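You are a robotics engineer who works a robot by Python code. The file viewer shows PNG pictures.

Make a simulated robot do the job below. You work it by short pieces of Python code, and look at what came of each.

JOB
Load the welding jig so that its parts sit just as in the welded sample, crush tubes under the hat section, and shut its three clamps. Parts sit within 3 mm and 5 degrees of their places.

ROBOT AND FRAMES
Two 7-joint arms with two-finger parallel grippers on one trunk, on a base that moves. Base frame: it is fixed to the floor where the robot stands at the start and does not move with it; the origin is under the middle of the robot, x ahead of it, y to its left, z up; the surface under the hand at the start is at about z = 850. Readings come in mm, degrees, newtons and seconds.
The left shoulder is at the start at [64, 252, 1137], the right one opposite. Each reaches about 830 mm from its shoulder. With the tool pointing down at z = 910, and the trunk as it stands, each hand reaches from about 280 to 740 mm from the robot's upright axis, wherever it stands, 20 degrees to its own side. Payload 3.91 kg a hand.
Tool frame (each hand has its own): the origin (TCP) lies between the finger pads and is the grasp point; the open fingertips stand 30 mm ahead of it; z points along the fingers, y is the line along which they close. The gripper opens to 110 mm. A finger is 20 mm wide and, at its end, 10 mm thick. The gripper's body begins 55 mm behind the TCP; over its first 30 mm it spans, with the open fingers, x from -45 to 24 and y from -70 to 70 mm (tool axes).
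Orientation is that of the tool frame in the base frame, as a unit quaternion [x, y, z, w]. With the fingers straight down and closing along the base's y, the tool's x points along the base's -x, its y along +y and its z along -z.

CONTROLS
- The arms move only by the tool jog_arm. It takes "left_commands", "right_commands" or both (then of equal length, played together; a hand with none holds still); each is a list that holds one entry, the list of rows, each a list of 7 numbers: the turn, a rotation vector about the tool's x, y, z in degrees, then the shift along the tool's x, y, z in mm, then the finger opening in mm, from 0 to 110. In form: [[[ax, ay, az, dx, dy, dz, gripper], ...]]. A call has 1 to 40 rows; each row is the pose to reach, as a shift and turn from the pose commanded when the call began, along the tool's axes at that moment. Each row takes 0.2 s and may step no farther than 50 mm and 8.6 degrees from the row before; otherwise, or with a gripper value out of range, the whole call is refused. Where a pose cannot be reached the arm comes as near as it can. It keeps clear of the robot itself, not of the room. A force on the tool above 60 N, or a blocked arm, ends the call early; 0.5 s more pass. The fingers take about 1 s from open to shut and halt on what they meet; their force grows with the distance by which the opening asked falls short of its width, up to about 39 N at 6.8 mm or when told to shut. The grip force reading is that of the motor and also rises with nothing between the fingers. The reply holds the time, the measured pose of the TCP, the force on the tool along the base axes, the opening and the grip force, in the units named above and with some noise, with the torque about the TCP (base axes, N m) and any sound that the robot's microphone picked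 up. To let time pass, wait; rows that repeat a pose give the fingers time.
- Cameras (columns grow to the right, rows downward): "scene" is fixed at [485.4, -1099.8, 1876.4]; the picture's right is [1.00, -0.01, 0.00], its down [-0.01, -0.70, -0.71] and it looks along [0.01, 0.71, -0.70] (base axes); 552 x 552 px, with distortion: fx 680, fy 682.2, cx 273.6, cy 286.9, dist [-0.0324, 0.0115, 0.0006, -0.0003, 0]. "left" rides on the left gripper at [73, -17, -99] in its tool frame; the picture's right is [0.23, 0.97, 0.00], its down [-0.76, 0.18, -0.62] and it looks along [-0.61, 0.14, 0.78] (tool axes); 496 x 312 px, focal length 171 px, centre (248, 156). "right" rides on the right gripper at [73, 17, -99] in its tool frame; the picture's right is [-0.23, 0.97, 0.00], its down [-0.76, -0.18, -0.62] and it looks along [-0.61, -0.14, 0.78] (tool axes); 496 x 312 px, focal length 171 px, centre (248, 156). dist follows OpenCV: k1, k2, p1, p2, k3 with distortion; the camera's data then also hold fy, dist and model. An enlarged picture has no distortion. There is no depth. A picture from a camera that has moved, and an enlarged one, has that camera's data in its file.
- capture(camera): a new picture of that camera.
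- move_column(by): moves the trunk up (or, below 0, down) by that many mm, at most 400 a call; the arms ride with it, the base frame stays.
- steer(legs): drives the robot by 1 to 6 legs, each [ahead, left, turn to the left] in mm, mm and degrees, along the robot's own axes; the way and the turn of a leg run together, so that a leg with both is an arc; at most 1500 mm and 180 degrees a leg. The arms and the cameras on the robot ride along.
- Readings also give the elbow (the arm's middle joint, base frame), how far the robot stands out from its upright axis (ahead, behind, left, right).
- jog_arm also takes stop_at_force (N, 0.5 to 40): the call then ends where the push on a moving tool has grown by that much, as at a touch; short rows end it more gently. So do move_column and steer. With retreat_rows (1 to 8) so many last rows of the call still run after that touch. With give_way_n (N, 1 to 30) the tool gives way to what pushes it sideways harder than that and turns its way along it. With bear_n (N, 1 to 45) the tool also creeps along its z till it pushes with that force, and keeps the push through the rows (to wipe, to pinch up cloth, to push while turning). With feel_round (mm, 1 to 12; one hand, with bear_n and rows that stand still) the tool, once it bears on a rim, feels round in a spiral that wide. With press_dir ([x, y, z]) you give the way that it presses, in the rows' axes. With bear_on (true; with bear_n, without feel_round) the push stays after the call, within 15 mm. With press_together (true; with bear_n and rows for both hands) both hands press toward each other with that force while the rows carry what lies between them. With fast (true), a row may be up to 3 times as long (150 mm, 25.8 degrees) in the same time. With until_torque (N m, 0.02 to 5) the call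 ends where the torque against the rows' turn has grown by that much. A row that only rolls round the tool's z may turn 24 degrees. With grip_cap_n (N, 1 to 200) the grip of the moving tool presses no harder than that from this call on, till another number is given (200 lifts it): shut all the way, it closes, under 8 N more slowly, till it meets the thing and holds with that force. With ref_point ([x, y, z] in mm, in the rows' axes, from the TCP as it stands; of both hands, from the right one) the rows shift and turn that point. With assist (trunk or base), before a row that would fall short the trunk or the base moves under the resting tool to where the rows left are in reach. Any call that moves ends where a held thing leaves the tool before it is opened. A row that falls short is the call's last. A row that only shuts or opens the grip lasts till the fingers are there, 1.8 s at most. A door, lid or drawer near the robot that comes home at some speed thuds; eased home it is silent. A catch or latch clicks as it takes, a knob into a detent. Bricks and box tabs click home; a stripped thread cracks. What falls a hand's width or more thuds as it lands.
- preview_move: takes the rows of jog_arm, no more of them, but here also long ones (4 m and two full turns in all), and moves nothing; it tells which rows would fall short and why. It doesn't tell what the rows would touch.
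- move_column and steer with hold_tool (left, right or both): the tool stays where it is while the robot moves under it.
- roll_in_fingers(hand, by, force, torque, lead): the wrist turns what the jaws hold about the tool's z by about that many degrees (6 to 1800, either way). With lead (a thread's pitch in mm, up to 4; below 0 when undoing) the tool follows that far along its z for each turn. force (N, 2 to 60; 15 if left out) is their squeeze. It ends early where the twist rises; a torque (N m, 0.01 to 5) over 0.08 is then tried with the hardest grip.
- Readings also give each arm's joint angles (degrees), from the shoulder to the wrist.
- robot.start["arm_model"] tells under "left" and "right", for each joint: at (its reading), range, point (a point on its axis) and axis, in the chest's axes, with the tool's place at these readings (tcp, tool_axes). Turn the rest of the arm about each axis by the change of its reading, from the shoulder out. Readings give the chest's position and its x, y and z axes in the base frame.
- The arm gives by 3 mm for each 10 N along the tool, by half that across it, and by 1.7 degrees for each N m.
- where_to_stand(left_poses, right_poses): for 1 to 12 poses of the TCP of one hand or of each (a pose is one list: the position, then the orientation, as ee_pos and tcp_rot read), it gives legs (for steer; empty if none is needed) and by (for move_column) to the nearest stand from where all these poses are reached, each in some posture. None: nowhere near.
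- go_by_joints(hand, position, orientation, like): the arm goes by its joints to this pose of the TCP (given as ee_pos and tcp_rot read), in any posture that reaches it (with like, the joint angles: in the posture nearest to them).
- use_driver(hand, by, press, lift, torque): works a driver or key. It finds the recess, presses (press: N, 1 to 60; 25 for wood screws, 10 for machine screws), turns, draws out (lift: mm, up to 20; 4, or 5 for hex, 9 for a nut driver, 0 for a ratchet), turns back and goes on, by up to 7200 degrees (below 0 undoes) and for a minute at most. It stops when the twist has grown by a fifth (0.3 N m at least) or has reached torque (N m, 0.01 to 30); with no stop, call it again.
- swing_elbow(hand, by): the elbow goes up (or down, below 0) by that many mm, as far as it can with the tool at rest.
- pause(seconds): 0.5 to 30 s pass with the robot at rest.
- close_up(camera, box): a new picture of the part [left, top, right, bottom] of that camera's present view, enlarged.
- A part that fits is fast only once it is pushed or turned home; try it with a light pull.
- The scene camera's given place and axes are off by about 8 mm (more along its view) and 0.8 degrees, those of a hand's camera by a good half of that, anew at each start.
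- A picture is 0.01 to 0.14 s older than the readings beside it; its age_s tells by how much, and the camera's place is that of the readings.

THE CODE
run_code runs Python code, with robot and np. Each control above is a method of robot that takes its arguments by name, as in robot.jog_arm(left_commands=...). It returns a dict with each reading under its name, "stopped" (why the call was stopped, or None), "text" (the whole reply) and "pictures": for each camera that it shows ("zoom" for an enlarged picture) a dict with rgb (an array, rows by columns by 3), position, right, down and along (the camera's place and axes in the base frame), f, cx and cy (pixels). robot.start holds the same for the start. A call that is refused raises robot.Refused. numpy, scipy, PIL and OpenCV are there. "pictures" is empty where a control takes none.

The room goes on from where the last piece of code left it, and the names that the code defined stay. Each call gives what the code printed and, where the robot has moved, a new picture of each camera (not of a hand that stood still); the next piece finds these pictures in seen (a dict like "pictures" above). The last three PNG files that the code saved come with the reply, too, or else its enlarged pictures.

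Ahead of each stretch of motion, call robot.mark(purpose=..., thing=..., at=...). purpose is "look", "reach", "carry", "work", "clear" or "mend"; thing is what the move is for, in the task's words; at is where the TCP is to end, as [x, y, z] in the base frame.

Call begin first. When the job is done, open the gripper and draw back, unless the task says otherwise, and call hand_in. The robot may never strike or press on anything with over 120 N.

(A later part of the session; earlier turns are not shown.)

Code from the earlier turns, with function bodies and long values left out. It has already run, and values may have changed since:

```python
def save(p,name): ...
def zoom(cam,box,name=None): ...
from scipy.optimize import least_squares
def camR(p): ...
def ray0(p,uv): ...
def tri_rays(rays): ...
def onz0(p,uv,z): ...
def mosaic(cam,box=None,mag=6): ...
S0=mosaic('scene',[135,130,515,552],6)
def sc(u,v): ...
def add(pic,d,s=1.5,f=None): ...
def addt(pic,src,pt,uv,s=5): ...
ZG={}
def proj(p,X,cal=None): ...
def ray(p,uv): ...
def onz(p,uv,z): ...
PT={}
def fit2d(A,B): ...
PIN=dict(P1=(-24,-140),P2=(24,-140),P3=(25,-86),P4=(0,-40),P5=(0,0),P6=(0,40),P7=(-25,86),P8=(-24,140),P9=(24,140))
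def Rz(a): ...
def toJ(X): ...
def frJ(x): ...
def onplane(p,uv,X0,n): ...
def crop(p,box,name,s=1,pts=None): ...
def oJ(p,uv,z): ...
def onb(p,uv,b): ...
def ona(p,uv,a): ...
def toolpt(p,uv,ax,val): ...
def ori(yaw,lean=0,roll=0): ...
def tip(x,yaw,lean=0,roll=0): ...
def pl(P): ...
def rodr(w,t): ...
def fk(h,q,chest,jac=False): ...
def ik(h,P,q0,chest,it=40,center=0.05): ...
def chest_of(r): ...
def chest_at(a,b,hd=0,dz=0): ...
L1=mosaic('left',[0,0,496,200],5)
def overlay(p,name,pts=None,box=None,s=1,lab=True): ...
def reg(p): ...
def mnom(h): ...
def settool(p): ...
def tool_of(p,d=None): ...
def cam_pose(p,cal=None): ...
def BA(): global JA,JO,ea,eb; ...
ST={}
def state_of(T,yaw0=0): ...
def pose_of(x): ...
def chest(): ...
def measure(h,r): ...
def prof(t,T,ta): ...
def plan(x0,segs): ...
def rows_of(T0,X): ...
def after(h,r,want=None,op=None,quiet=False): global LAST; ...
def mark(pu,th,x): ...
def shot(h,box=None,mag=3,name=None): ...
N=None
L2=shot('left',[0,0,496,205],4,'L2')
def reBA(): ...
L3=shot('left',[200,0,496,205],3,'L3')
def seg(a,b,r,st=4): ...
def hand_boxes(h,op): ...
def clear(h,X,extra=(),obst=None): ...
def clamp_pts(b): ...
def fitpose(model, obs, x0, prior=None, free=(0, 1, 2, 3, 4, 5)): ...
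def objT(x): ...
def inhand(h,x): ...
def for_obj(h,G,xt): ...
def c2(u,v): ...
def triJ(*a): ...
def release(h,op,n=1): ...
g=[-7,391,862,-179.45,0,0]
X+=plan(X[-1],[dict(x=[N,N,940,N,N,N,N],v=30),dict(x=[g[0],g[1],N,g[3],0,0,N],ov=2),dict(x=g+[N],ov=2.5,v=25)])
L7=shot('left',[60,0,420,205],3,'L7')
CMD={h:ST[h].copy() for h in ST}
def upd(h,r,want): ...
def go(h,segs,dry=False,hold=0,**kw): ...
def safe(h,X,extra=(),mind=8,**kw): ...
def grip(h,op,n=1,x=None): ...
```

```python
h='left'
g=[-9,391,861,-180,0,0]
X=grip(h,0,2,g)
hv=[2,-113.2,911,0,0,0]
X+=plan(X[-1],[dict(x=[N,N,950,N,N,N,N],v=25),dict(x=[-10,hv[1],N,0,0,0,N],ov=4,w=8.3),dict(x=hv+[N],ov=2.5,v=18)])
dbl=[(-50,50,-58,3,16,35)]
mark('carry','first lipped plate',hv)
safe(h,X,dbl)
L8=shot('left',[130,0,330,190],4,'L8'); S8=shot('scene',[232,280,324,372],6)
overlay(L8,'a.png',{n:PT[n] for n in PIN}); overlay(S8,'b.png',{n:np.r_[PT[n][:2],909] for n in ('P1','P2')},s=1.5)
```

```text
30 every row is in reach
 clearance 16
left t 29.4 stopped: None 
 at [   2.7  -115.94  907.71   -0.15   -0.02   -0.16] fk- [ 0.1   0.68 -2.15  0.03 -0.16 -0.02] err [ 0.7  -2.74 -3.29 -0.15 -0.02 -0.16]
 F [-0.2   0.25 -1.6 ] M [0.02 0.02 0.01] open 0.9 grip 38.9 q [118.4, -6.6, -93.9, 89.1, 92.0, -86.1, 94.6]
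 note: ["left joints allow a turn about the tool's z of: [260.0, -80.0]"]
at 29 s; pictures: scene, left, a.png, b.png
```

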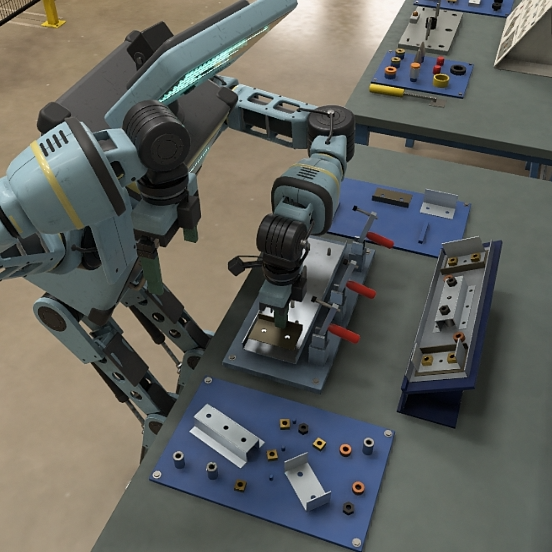

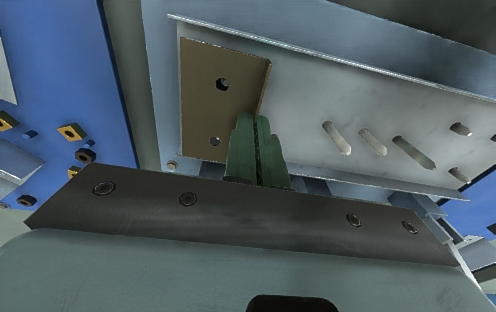

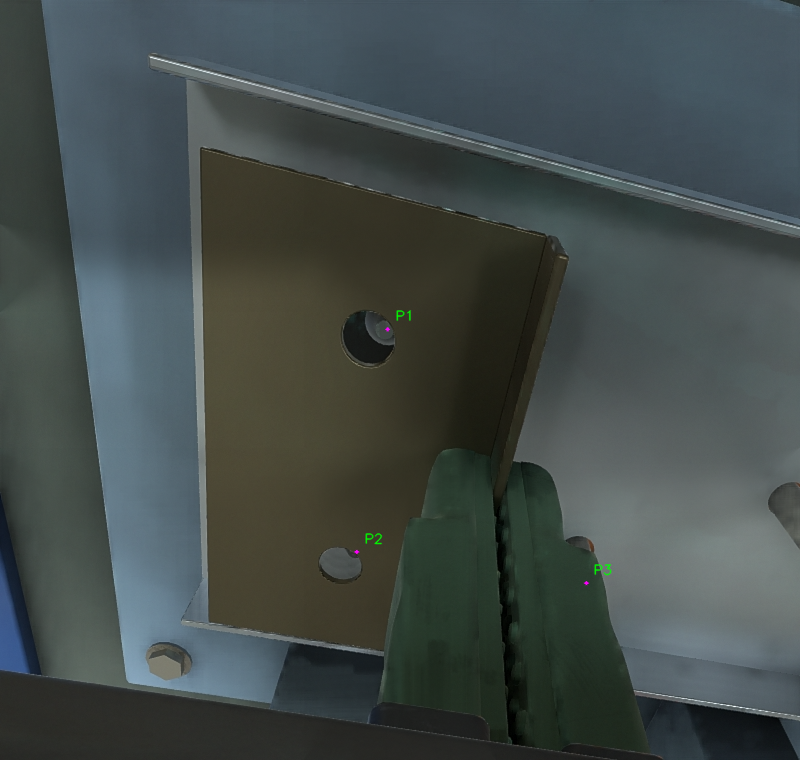

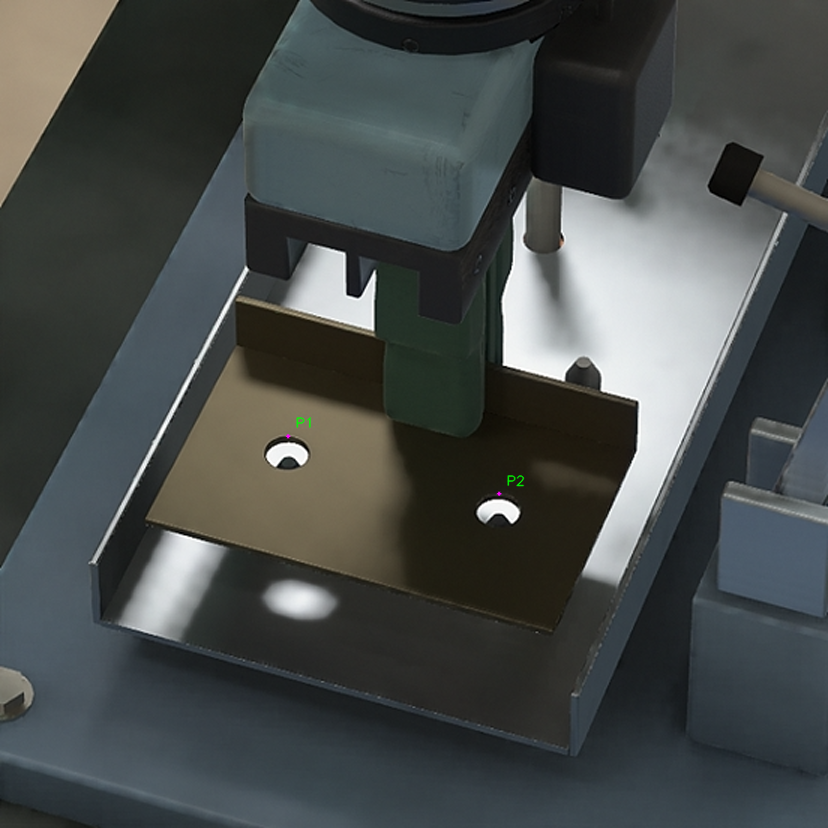

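```python
def un(s): return lambda u,v: ((u+.5)/s-.5,(v+.5)/s-.5)
def fixview(h,p,d,s=1.5):
    def res(y):
        p['d']=y; return np.concatenate([(proj(p,PT[n])-uv)/s for n,uv in d.items()]+[y/[.45,.45,.45,.06,.06,.06]])
    r=least_squares(res,np.zeros(6)); p['d']=r.x; print(' view',r.x,r.fun[:-6])
    ST[h][:6]=state_of(tool_of(p),ST[h][3])
def cmd_for(h,x,xt):
    # commanded state that moves the object from x to xt
    return list(np.array(for_obj(h,inhand(h,x),xt))-ST[h][:6]+CMD[h][:6])
def seat(h,x,xt,zmid,f=8,v=5,extra=1.2):
    xt=np.array(xt,float); t1=cmd_for(h,x,np.r_[xt[:2],min(zmid,x[2]),xt[3:]]); t2=cmd_for(h,x,xt-[0,0,extra,0,0,0]); print(' to',np.array(t2))
    return go(h,[dict(x=t1+[N],n=2.5,v=5),dict(x=t2+[N],v=v,ov=1)],stop_at_force=f)
M2=dict(A=(-24,0,0),B=(24,0,0))
fixview(h,L8,dict(P1=(384,330)))
f=un(1.5)
x=fitpose(M2,[(L8,dict(A=(368.5,338),B=(340.5,565)),1.5),(S8,dict(A=f(287,453),B=f(499,511)),1)],[0,-140,907,0,0,0],prior=np.array([9,9,9,.3,.3,3]))
ZB=PT['B1a'][2]; print(ZB)
seat(h,x,[0,-140.1,ZB+4,0,0,0],905.5)
S8=shot('scene',[232,290,324,382],6);overlay(S8,'b.png',{n:np.r_[PT[n][:2],ZB+4] for n in ('P1','P2')},s=1.5)
```

```text
view [-0.06  0.42 -0.08  0.01 -0.   -0.  ] [ 0.54 -0.19]
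 fit [   0.59 -142.44  905.92   -0.      0.01   -0.07] res [ 0.1  0.6  0.2  0.1 -0.1  0.4 -0.9 -0.   0.1 -0.3 -0.1 -0.   0.  -0. ]
878.7089898310682
 to [   1.84 -113.29  883.6    -0.05   -0.     -0.13]
left t 31.4 stopped: None 
 at [   1.77 -112.68  885.94   -0.14    0.06    0.33] fk- [ 0.45  0.65 -2.13  0.04 -0.13  0.01] err [-0.07  0.62  2.34 -0.09  0.06  0.46]
 F [-1.06 -5.19 -0.6 ] M [-0.18 -0.01  0.1 ] open 0.9 grip 39.1 q [116.2, -5.8, -95.5, 90.1, 89.6, -84.2, 95.0]
 note: ["left joints allow a turn about the tool's z of: [260.0, -70.0]"]
at 31 s; pictures: scene, left, b.png
```

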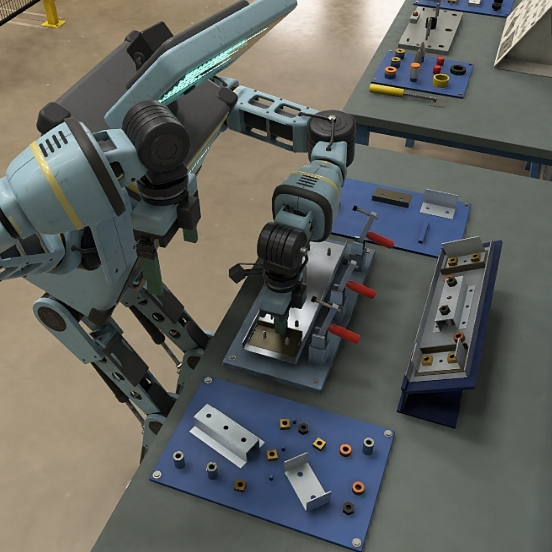

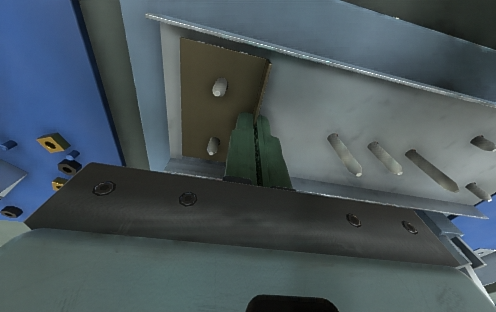

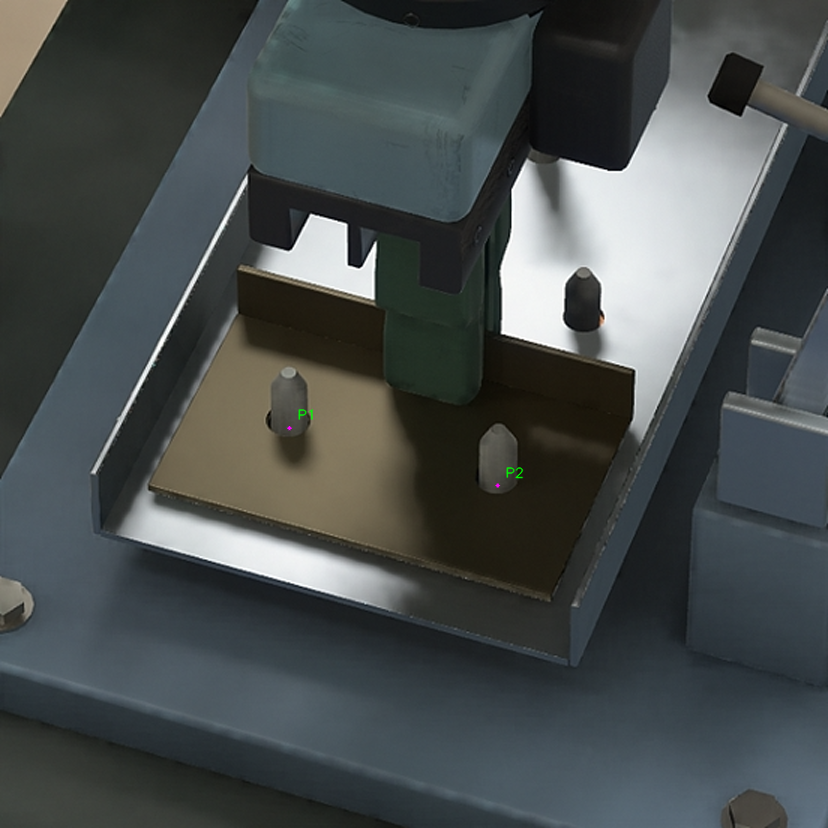

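```python
print([toJ(PT[n]) for n in ('LP3','LP4','D2a','D2b')])
l=(toJ(PT['LP3'])+toJ(PT['LP4']))/2
g=[l[0],l[1],865,0.3,0,0]
x0=CMD[h]+[0.2,-1.2,-0.5,0,0,0,0]
X=[x0]+grip(h,14,1,x0)
X+=plan(X[-1],[dict(x=[N,N,950,N,N,N,N],v=30),dict(x=[-5,200,N,N,N,N,N],ov=2),dict(x=[g[0],g[1],N,g[3],0,0,16],ov=2.5),dict(x=g+[N],ov=3.5,v=25,ta=3)])
mark('reach','second lipped plate',g)
safe(h,X)
L9=shot('left',[160,0,420,205],3,'L9');overlay(L9,'a.png')
S8=shot('scene',[232,290,324,382],6);overlay(S8,'b.png',{n:np.r_[PT[n][:2],ZB+4] for n in ('P1','P2')},s=1.5)
```

```text
[array([ 59.33, 397.62, 873.21]), array([150.81, 398.05, 873.21]), array([ 81.15, 424.92, 859.12]), array([129.02, 425.15, 859.12])]
24 every row is in reach
 clearance 16
left t 36.7 stopped: None 
 at [105.64 398.77 866.33   0.4    0.05  -0.  ] fk- [-0.16  1.09 -1.23 -0.08 -0.17  0.02] err [ 0.56  0.93  1.33  0.1   0.05 -0.  ]
 F [ 0.3  -0.53 -0.2 ] M [ 0.01 -0.01  0.02] open 13.9 grip 0.1 q [112.1, 64.5, -93.2, 99.0, 87.0, -83.2, 34.2]
 note: ["left joints allow a turn about the tool's z of: [200.0, -130.0]"]
at 37 s; pictures: scene, left, a.png, b.png
```

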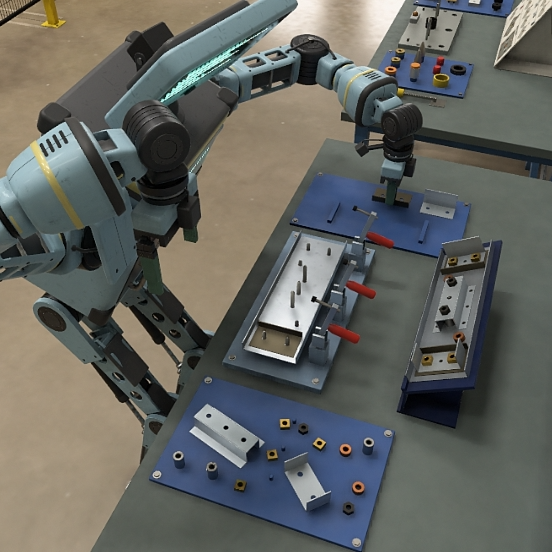

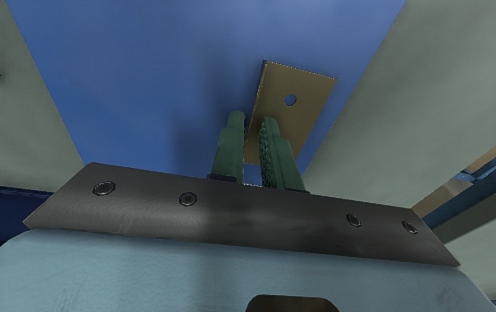

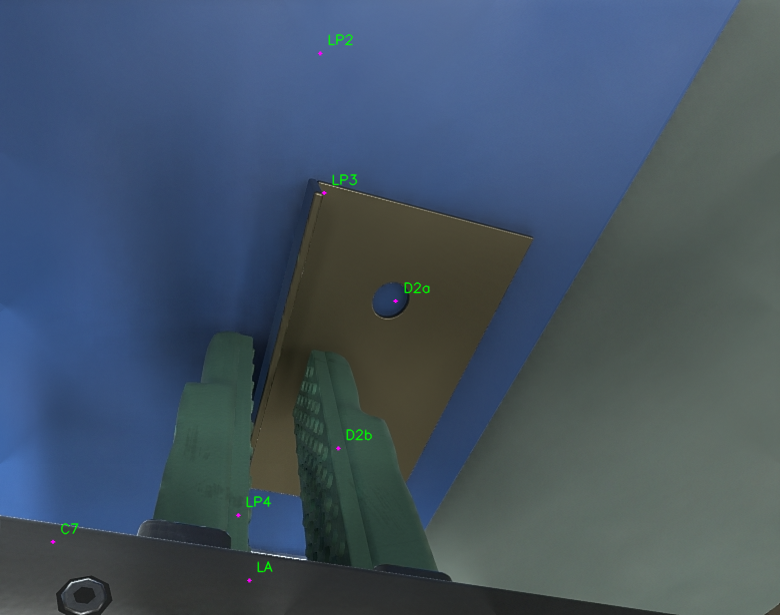

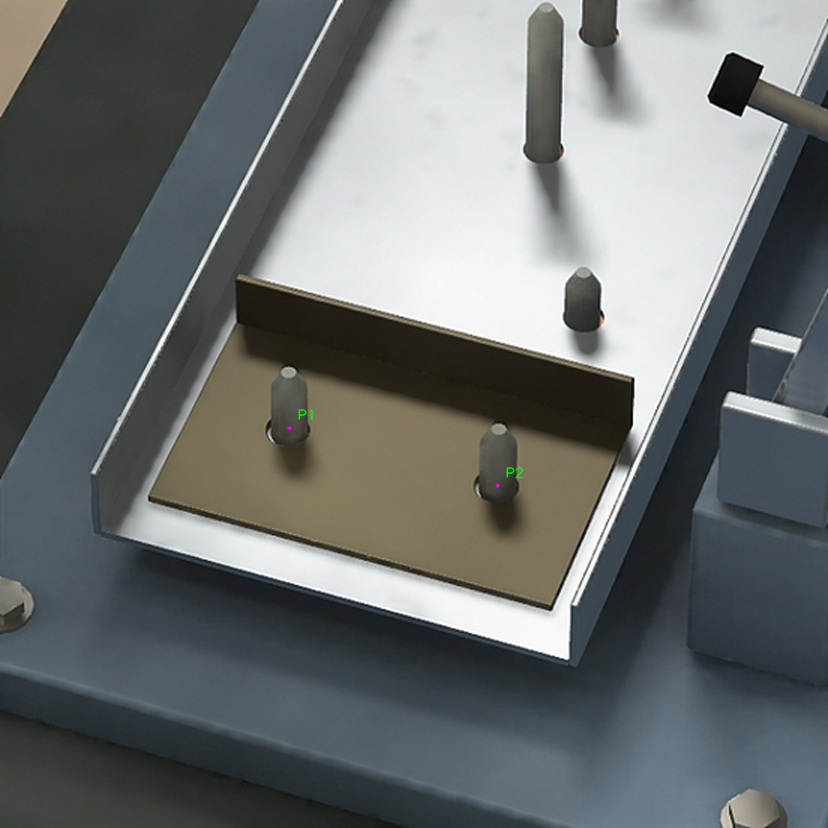

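```python
def upd(h,r,want):
    x=ST[h]; F=np.linalg.norm(r[h+'_contact_force']); c=np.array(want,float).copy()
    if r['stopped']:
        if np.linalg.norm(c[:2]-x[:2])<4 and np.abs(c[3:6]-x[3:6]).max()<2: c[2]=x[2]-0.3*max(0,r[h+'_contact_force'][2])
        else: c=x.copy()
    elif F<3.5: c[:6]=x[:6]+np.clip(0.5*(c[:6]-x[:6]),-np.array([1.5,1.5,1.5,.15,.15,.15]),[1.5,1.5,1.5,.15,.15,.15])
    CMD[h]=c; print(' cmd-meas',c[:6]-x[:6])
def fixview(h,p,d,s=1.5):
    def res(y):
        p['d']=y; return np.concatenate([(proj(p,PT[n])-uv)/s for n,uv in d.items()]+[y/[.5,.5,.5,.06,.06,.06]])
    r=least_squares(res,np.zeros(6)); p['d']=r.x; print(' view',r.x,r.fun[:-6])
    new=state_of(tool_of(p),ST[h][3]); CMD[h][:6]+=0.5*(new-ST[h][:6]); ST[h][:6]=new
def cmd_for(h,x,xt): return for_obj(h,inhand(h,x),xt)
fixview(h,L9,dict(D2a=(390.5,300.5),LP3=(319.5,194)))
print(ST[h],CMD[h])
g=[l[0],l[1]-0.3,861.2,0.3,0,0]
X=grip(h,14,1,g)+grip(h,0,2,g)
hv=[0,113,911,0,0,0]
X+=plan(X[-1],[dict(x=[N,N,935,N,N,N,N],v=25),dict(x=[0,260,N,0,0,0,N],ov=3),dict(x=[0,113,N,N,N,N,N],ov=2.5),dict(x=hv+[N],ov=2.5,v=8,ta=2.5)])
dbl2=[(-50,50,-3,58,16,35)]
mark('carry','second lipped plate',hv)
safe(h,X,dbl2)
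L8=shot('left',[100,0,380,190],4,'L10'); S8=shot('scene',[275,195,367,287],6)
overlay(L8,'a.png',{n:PT[n] for n in PIN}); overlay(S8,'b.png',{n:np.r_[PT[n][:2],909] for n in ('P8','P9')},s=1.5)
```

```text
view [-0.11  0.78  0.17  0.01 -0.   -0.  ] [ 0.94  0.43  0.18 -0.42]
[105.26 399.46 866.5    0.39   0.04  -0.01  16.  ] [105.25 398.81 866.12   0.37   0.03  -0.01  16.  ]
19 every row is in reach
 clearance 18
left t 40.9 stopped: None 
 at [ -0.35 114.67 910.31  -0.1    0.18   0.01] fk- [-0.94  0.2  -1.79 -0.05 -0.07 -0.07] err [-0.35  1.67 -0.69 -0.1   0.18  0.01]
 F [ 0.19  0.07 -0.2 ] M [-0.04 -0.   -0.03] open 1.0 grip 39.0 q [117.8, 34.0, -93.2, 123.5, 89.3, -87.4, 88.5]
 note: ["left joints allow a turn about the tool's z of: [260.0, -80.0]"]
 cmd-meas [ 0.18 -0.84  0.34  0.05 -0.09 -0.  ]
at 41 s; pictures: scene, left, a.png, b.png
```

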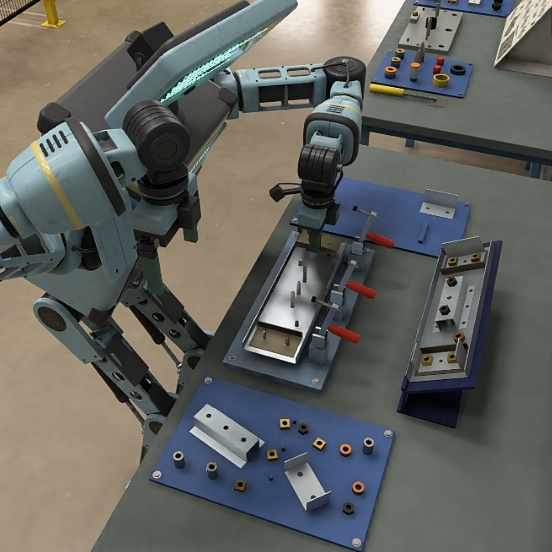

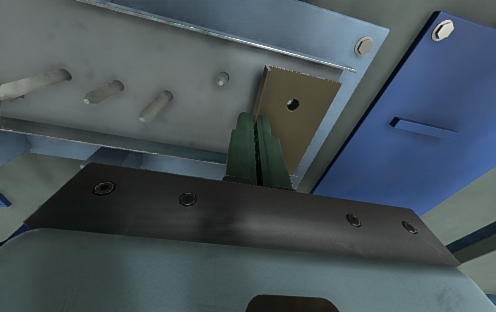

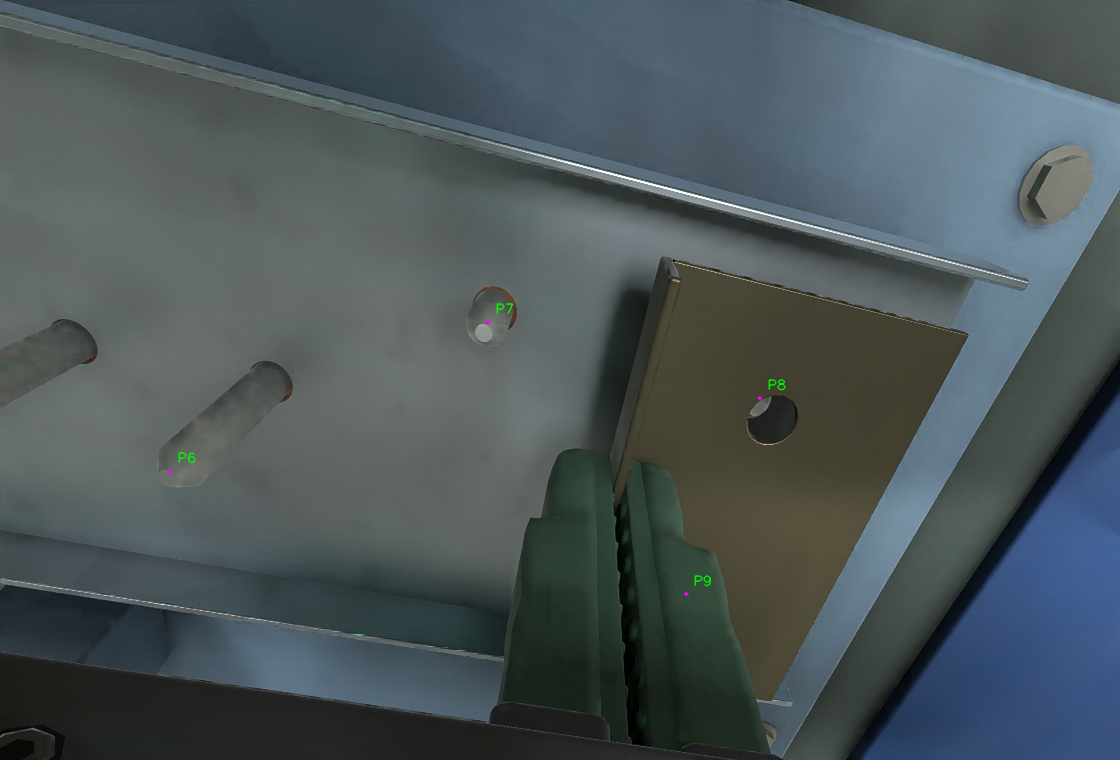

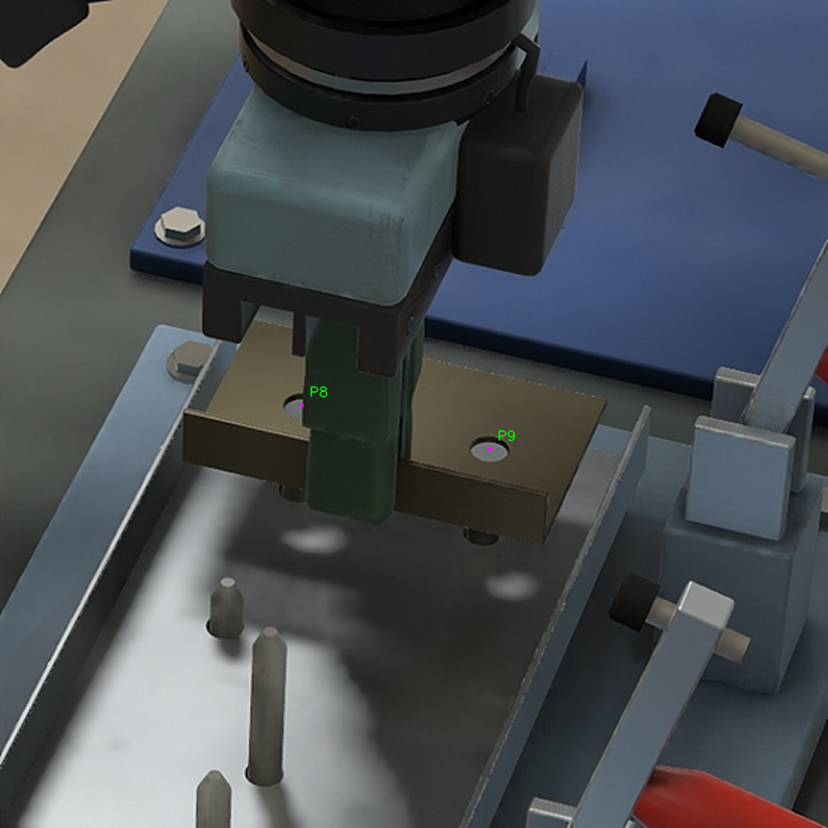

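```python
add('L10',dict(P7=(484,333),P6=(166,478),JB4=(1066,186)),1.2); add('L8',dict(P1=(384,330)),1.5); add('L9',dict(D2a=(390.5,300.5),LP3=(319.5,194)),1.2)
old=ST[h].copy(); reBA(); ST[h][:6]=state_of(tool_of(L8),0); CMD[h][:6]+=0.5*(ST[h]-old)[:6]; print(ST[h],CMD[h])
M2=dict(A=(-24,0,0),B=(24,0,0),LA=(-45.8,-27.2,14),LB=(45.8,-27.2,14))
x=fitpose(M2,[(L8,dict(A=(772.5,419.5),LA=(674,279)),1.5),(S8,dict(B=f(489.5,448.5),LA=f(184,409),LB=f(546,492)),1)],[0,140,908,0,0,0],prior=np.array([9,9,9,.3,.3,3]))
```

```text
cost 92.23944511763386 666
{'scene': array([-2.68, -6.89, -0.82,  0.33, -0.43, -0.3 ]), 'left': array([-2.4 ,  2.95, 11.53,  0.14, -0.04,  0.64]), 'right': array([ 2.18, -1.78, -4.02, -0.19,  0.54,  0.41])}
[[1.41 1.19 1.59 0.05 0.05 0.05]
 [0.25 0.33 0.43 0.07 0.06 0.07]
 [0.42 0.41 0.61 0.07 0.06 0.06]]
S0 rms 0.53 None [('JB4', array([0.2, 2.2]))]
L0 rms 0.47 [ 0.29 -0.57  0.03  0.   -0.01 -0.07] []
R0 rms 0.55 [ 0.41  0.46  0.14  0.   -0.   -0.03] []
L1 rms 0.38 [-0.02  0.28  0.59  0.05  0.01  0.  ] []
R1 rms 0.51 [-0.05 -0.09  0.08  0.01 -0.01  0.03] []
L2 rms 0.41 [-0.27 -0.4  -0.09 -0.01  0.01  0.04] []
L7 rms 0.53 [ 0.32 -0.15  0.03 -0.   -0.    0.01] []
L6 rms 0.63 [-0.15 -0.31 -0.1  -0.    0.    0.  ] []
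L10 rms 1.23 [-0.75  0.06 -1.2  -0.02  0.01  0.01] []
L8 rms 0.38 [ 0.06  0.27 -0.02  0.   -0.   -0.  ] []
L9 rms 0.48 [ 0.06  0.38  0.15  0.01 -0.   -0.  ] []
[('L0', [2.0, 6.0]), ('L0', [3.0, -4.0]), ('L0', [-2.0, 1.0]), ('L0', [-3.0, 2.0]), ('R0', [2.0, -3.0]), ('R0', [4.0, -2.0]), ('R0', [-8.0, -2.0]), ('R0', [-6.0, 2.0]), ('R0', [-0.0, 1.0]), ('R0', [0.0, 2.0]), ('R0', [5.0, -0.0]), ('S0', [-0.0, -7.0]), ('S0', [-4.0, -7.0]), ('S0', [-5.0, 0.0]), ('L2', [-3.0, -0.0]), ('L2', [-3.0, 0.0]), ('L2', [2.0, 6.0])]
{'P5': (917.3, 0.6), 'blk': (878.9, 0.5), 'c': (868.2, 0.6), 'cu': (867.0, 0.6), 'cw': (885.6, 0.7), 'd': (859.4, 0.6), 'hh': (887.1, 0.6), 'hx': (866.1, 0.6), 'jb': (868.7, 0.6), 'lip': (873.4, 0.6), 'pb': (896.0, 0.6), 'pe': (901.0, 0.6), 'pt': (927.2, 0.6), 'sq': (866.1, 0.6), 'tb': (860.7, 0.6), 'tu': (884.5, 0.6), 'u': (889.0, 0.6)}
[539.19 -86.4 ] -20.39063667965818 [[-24.0, -140.1], [24.0, -140.1], [24.7, -85.7], [0.1, -40.1], [0.1, -0.1], [0.3, 39.9], [-25.0, 86.0], [-24.2, 140.1], [24.0, 140.2]]
[ -1.25 114.49 909.12  -0.06   0.18   0.03   0.  ] [ -0.62 113.75 910.06  -0.03   0.09   0.02   0.  ]
 fit [ -0.34 141.21 908.37  -0.13  -0.03   0.07] res [ 0.2  0.7 -0.2 -1.  -0.1 -0.5 -0.1 -0.2  1.2  0.8 -0.   0.1  0.  -0.4 -0.1  0. ]
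at 41 s; pictures: none, as the robot has not moved
```

```python
ZB=PT['B1a'][2]
mark('carry','second lipped plate',[0,113,884,0,0,0])
seat(h,x,[0,140.1,ZB+4,0,0,0],905.5)
S8=shot('scene',[275,200,367,292],6);overlay(S8,'b.png',{n:np.r_[PT[n][:2],ZB+4] for n in ('P8','P9')},s=1.5)
```

```text
to [ -0.94 113.38 882.42  -0.13   0.15  -0.09]
left t 42.8 stopped: None 
 at [ -1.49 113.57 885.21  -0.05   0.16  -0.02] fk- [ 0.77 -0.12 -1.03 -0.1  -0.05 -0.  ] err [-0.56  0.19  2.78  0.08  0.    0.07]
 F [0.09 1.21 6.6 ] M [0.   0.09 0.02] open 1.0 grip 39.1 q [115.1, 33.6, -94.9, 122.9, 85.7, -85.9, 88.5]
 note: ["left joints allow a turn about the tool's z of: [260.0, -80.0]"]
 cmd-meas [ 0.56 -0.19 -2.78 -0.08 -0.   -0.07]
at 43 s; pictures: scene, left, b.png
```

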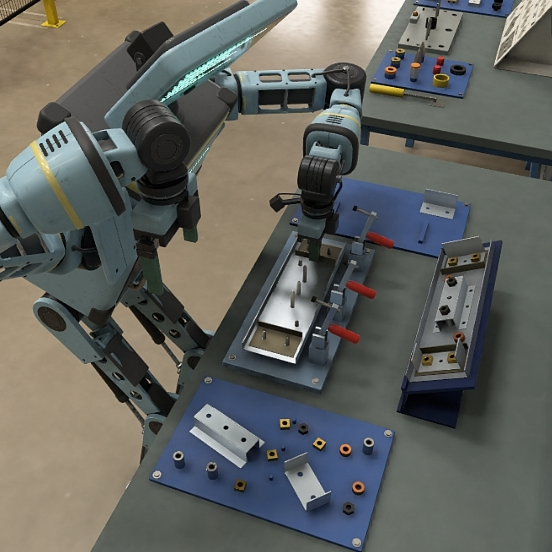

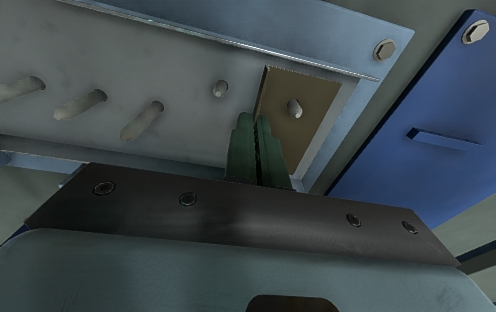

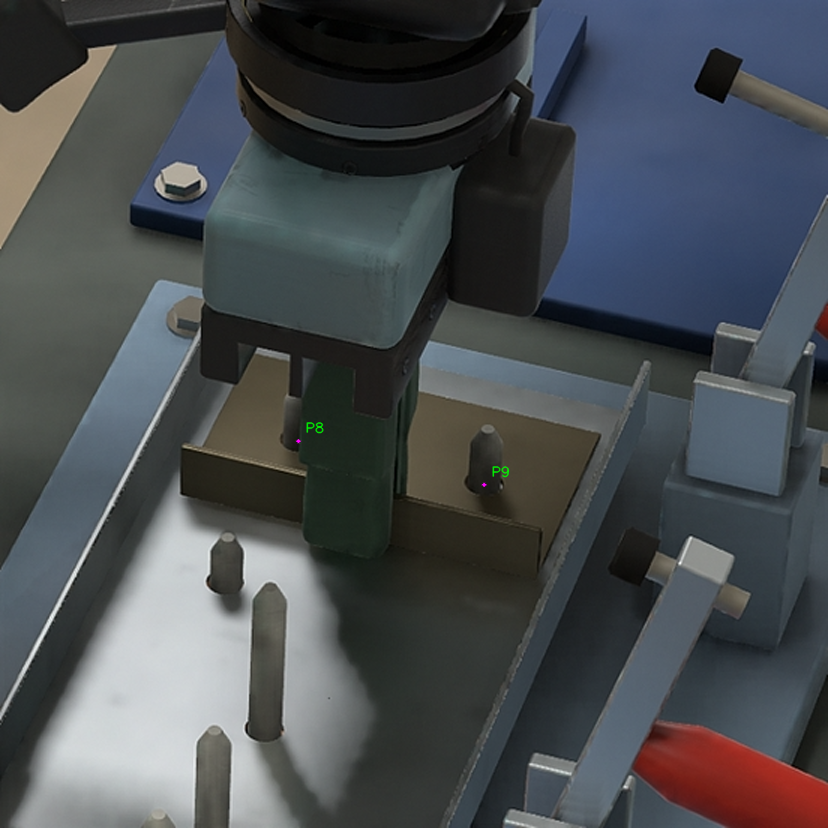

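```python
la,lb=toJ(PT['LA']),toJ(PT['LB']);print(la,lb)
c=(la+lb)/2
g=[c[0],c[1]+20.5,880,0.3,8,0]
X=grip(h,16,1,CMD[h]+[0,0,1.5,0,0,0,0])
X+=plan(X[-1],[dict(x=[N,N,930,N,N,N,N],v=30),dict(x=[5,235,N,N,N,N,N],ov=1.5),dict(x=[g[0],g[1],N,g[3],g[4],0,N],ov=2.5),dict(x=g+[N],ov=2,v=20,ta=2.5)])
mark('reach','angle bracket',g)
safe(h,X)
L9=shot('left',[130,0,380,205],3,'L11');overlay(L9,'a.png')
```

```text
[197.21 410.97 859.38] [245.07 411.17 859.38]
18 every row is in reach
 clearance 17
left t 46.9 stopped: None 
 at [221.52 432.34 881.26   0.1    8.18  -0.16] fk- [ 0.09  0.45 -1.86  0.05 -0.17 -0.02] err [ 0.38  0.77  1.26 -0.2   0.18 -0.16]
 F [ 0.33 -0.31 -0.3 ] M [-0.01 -0.01  0.03] open 16.0 grip 0.0 q [113.8, 52.6, -92.9, 72.7, 87.0, -77.1, 19.9]
 note: ["left joints allow a turn about the tool's z of: [190.0, -150.0]"]
 cmd-meas [-0.19 -0.38 -0.63  0.1  -0.09  0.08]
at 47 s; pictures: scene, left, a.png
```

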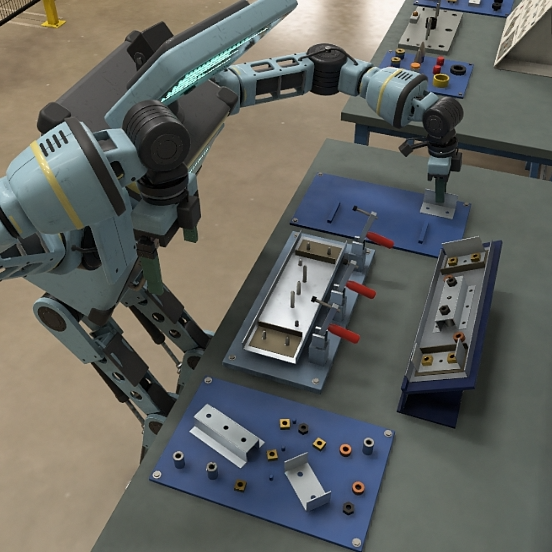

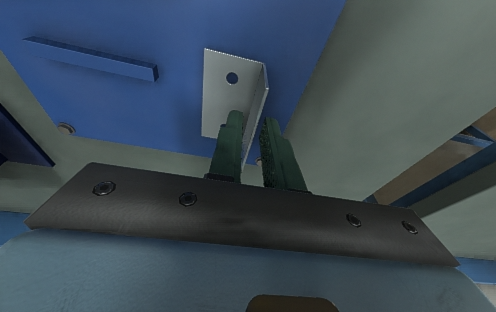

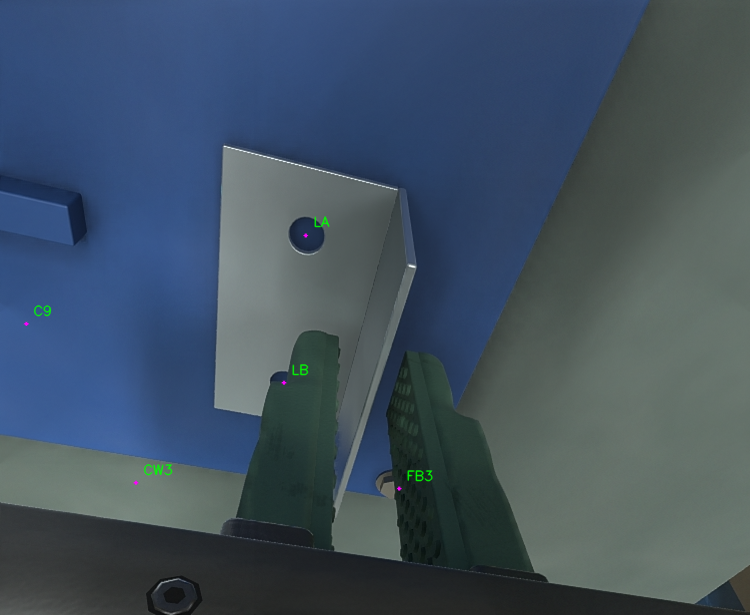

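```python
print([oJ(L9,uv,la[2]) for uv in [(223,146),(399,190),(215,408),(307,236)]],triJ((L9,(411.5,266)),(S0,c2(1225,152))))
g=CMD[h].copy(); g[1]=c[1]+20.8
X=grip(h,0,2,g)
hv=[0.3,161,931,0,8.1,0]
X+=plan(X[-1],[dict(x=[N,N,948,N,N,N,N],v=25),dict(x=[0,270,N,0,N,0,N],ov=3),dict(x=[hv[0],hv[1],N,N,N,N,N],ov=2.5),dict(x=hv+[N],ov=2,v=7,ta=2.5)])
mark('carry','angle bracket',hv)
safe(h,X,[(-50,50,-42,3,5,60)])
L8=shot('left',[80,0,380,190],4,'L12'); S8=shot('scene',[275,195,367,287],6)
overlay(L8,'a.png'); overlay(S8,'b.png',{n:np.r_[PT[n][:2],909] for n in ('P8','P9')},s=1.5)
```

```text
[array([181.65, 389.55, 859.38]), array([181.54, 431.39, 859.38]), array([261.32, 389.78, 859.38]), array([197.36, 411.45, 859.38])] (array([181.49, 432.17, 899.43]), array([0.1, 0.1]))
19 every row is in reach
 clearance 19
left t 51.2 stopped: None 
 at [  2.61 160.35 930.88   0.21   8.2    0.19] fk- [-1.14 -0.09 -4.72 -0.01 -0.36 -0.02] err [ 2.31 -0.65 -0.12  0.21  0.1   0.19]
 F [-0.19 -0.07 -1.1 ] M [ 0.04 -0.01  0.  ] open 1.2 grip 39.2 q [119.6, 43.5, -92.2, 132.1, 83.7, -88.0, 88.1]
 note: ["left joints allow a turn about the tool's z of: [260.0, -80.0]"]
 cmd-meas [-1.15  0.32  0.06 -0.11 -0.05 -0.09]
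at 51 s; pictures: scene, left, a.png, b.png
```

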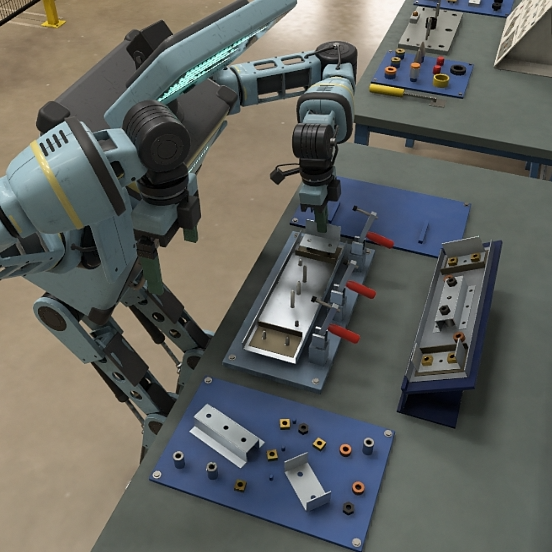

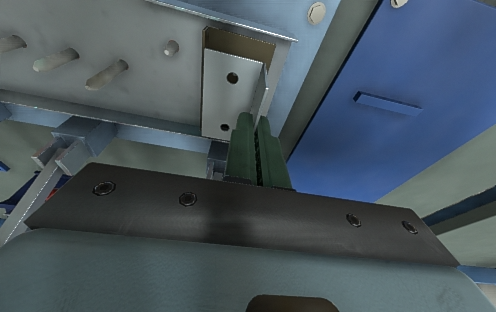

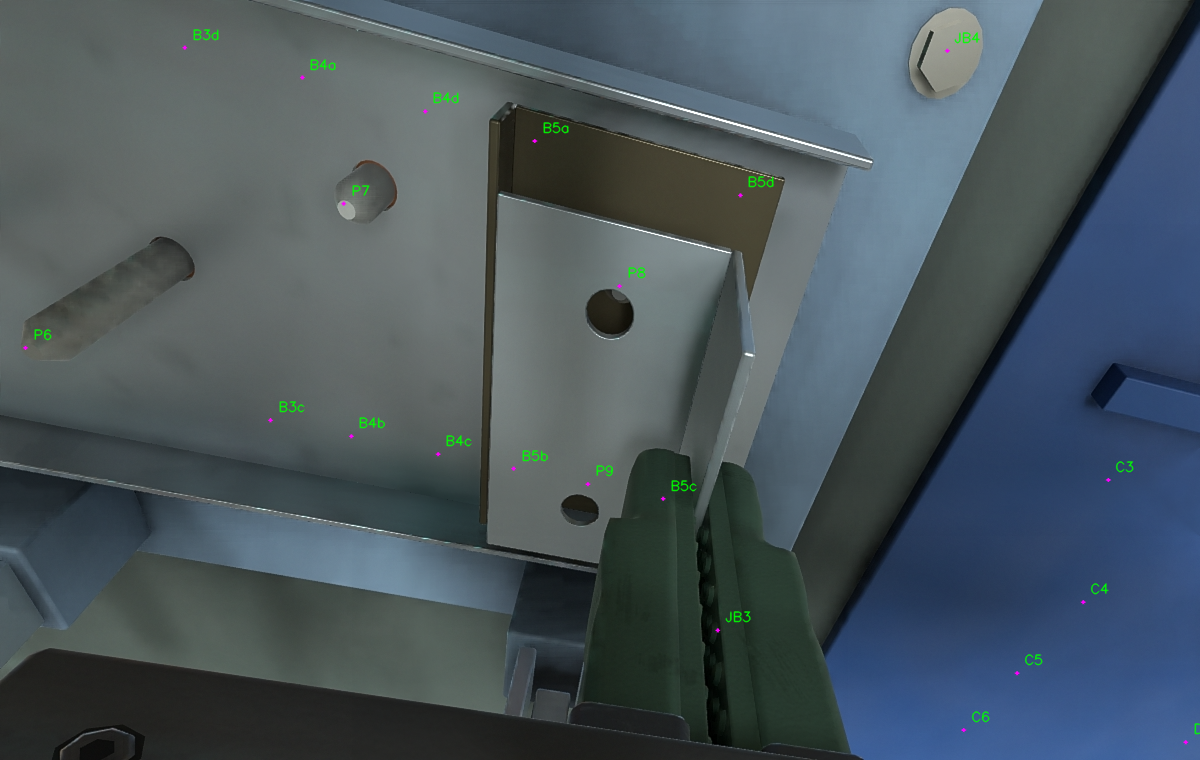

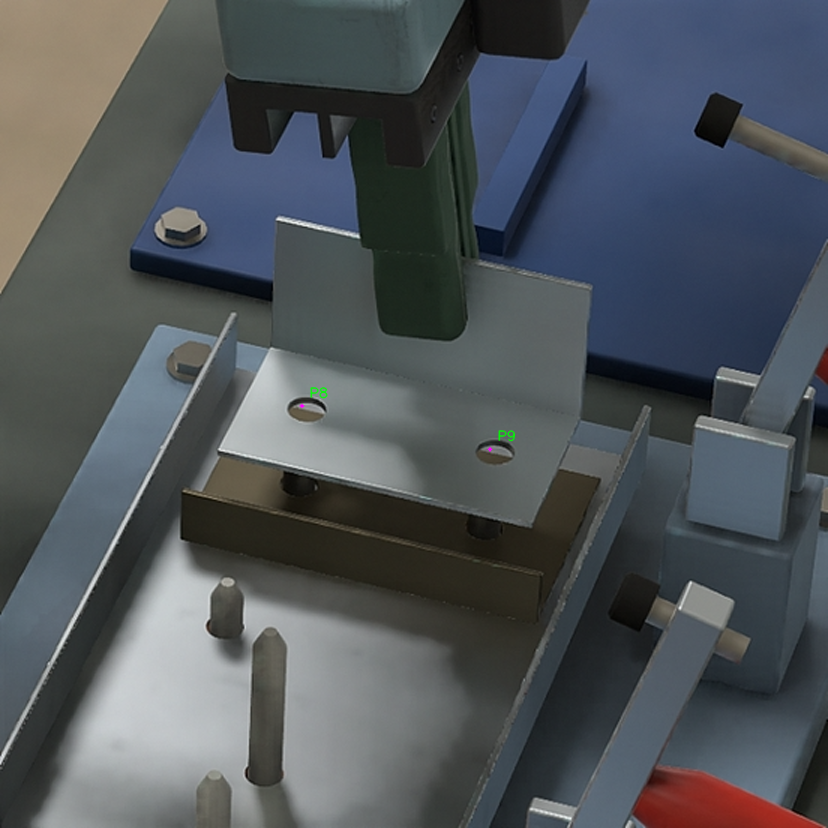

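```python
d=dict(P7=(346,210),P8=(622,291.5),JB4=(951,51),P6=(29,354)); add('L12',d,1.5)
fixview(h,L8,d)
x=fitpose(M2,[(L8,dict(A=(610,314),B=(580,510)),1.5),(S8,dict(A=f(307,409),B=f(495.5,452)),1)],[0,140,908,0,0,0],prior=np.array([9,9,9,.3,.3,3]))
mark('carry','angle bracket',[0,161,906,0,8,0])
seat(h,x,[0,140.1,ZB+6,0,0,0],905.5,extra=0.3)
S8=shot('scene',[275,195,367,287],6);overlay(S8,'b.png',{n:np.r_[PT[n][:2],ZB+6] for n in ('P8','P9')},s=1.5)
```

```text
view [-0.65 -0.58 -0.69 -0.   -0.02 -0.07] [ 0.13 -1.36  0.06 -0.94 -0.61  2.   -0.3  -0.68]
 fit [  1.57 138.85 909.26   0.     0.04   0.22] res [ 0.2  0.1  0.3  1.  -0.3  0.3 -0.8  0.4  0.2 -0.1  0.1  0.   0.1  0.1]
 to [  0.71 160.83 905.57  -0.08   8.26   0.18]
left t 53.0 stopped: None 
 at [  0.67 161.37 906.9    0.2    8.33   0.11] fk- [-0.98 -0.43 -3.67 -0.12 -0.32  0.02] err [-0.04  0.54  1.33  0.28  0.07 -0.07]
 F [-0.29  0.21  2.3 ] M [-0.    0.12  0.  ] open 1.2 grip 39.0 q [116.8, 43.6, -94.0, 132.5, 79.5, -86.7, 88.6]
 note: ["left joints allow a turn about the tool's z of: [260.0, -80.0]"]
 cmd-meas [ 0.02 -0.27 -0.66 -0.14 -0.04  0.03]
at 53 s; pictures: scene, left, b.png
```

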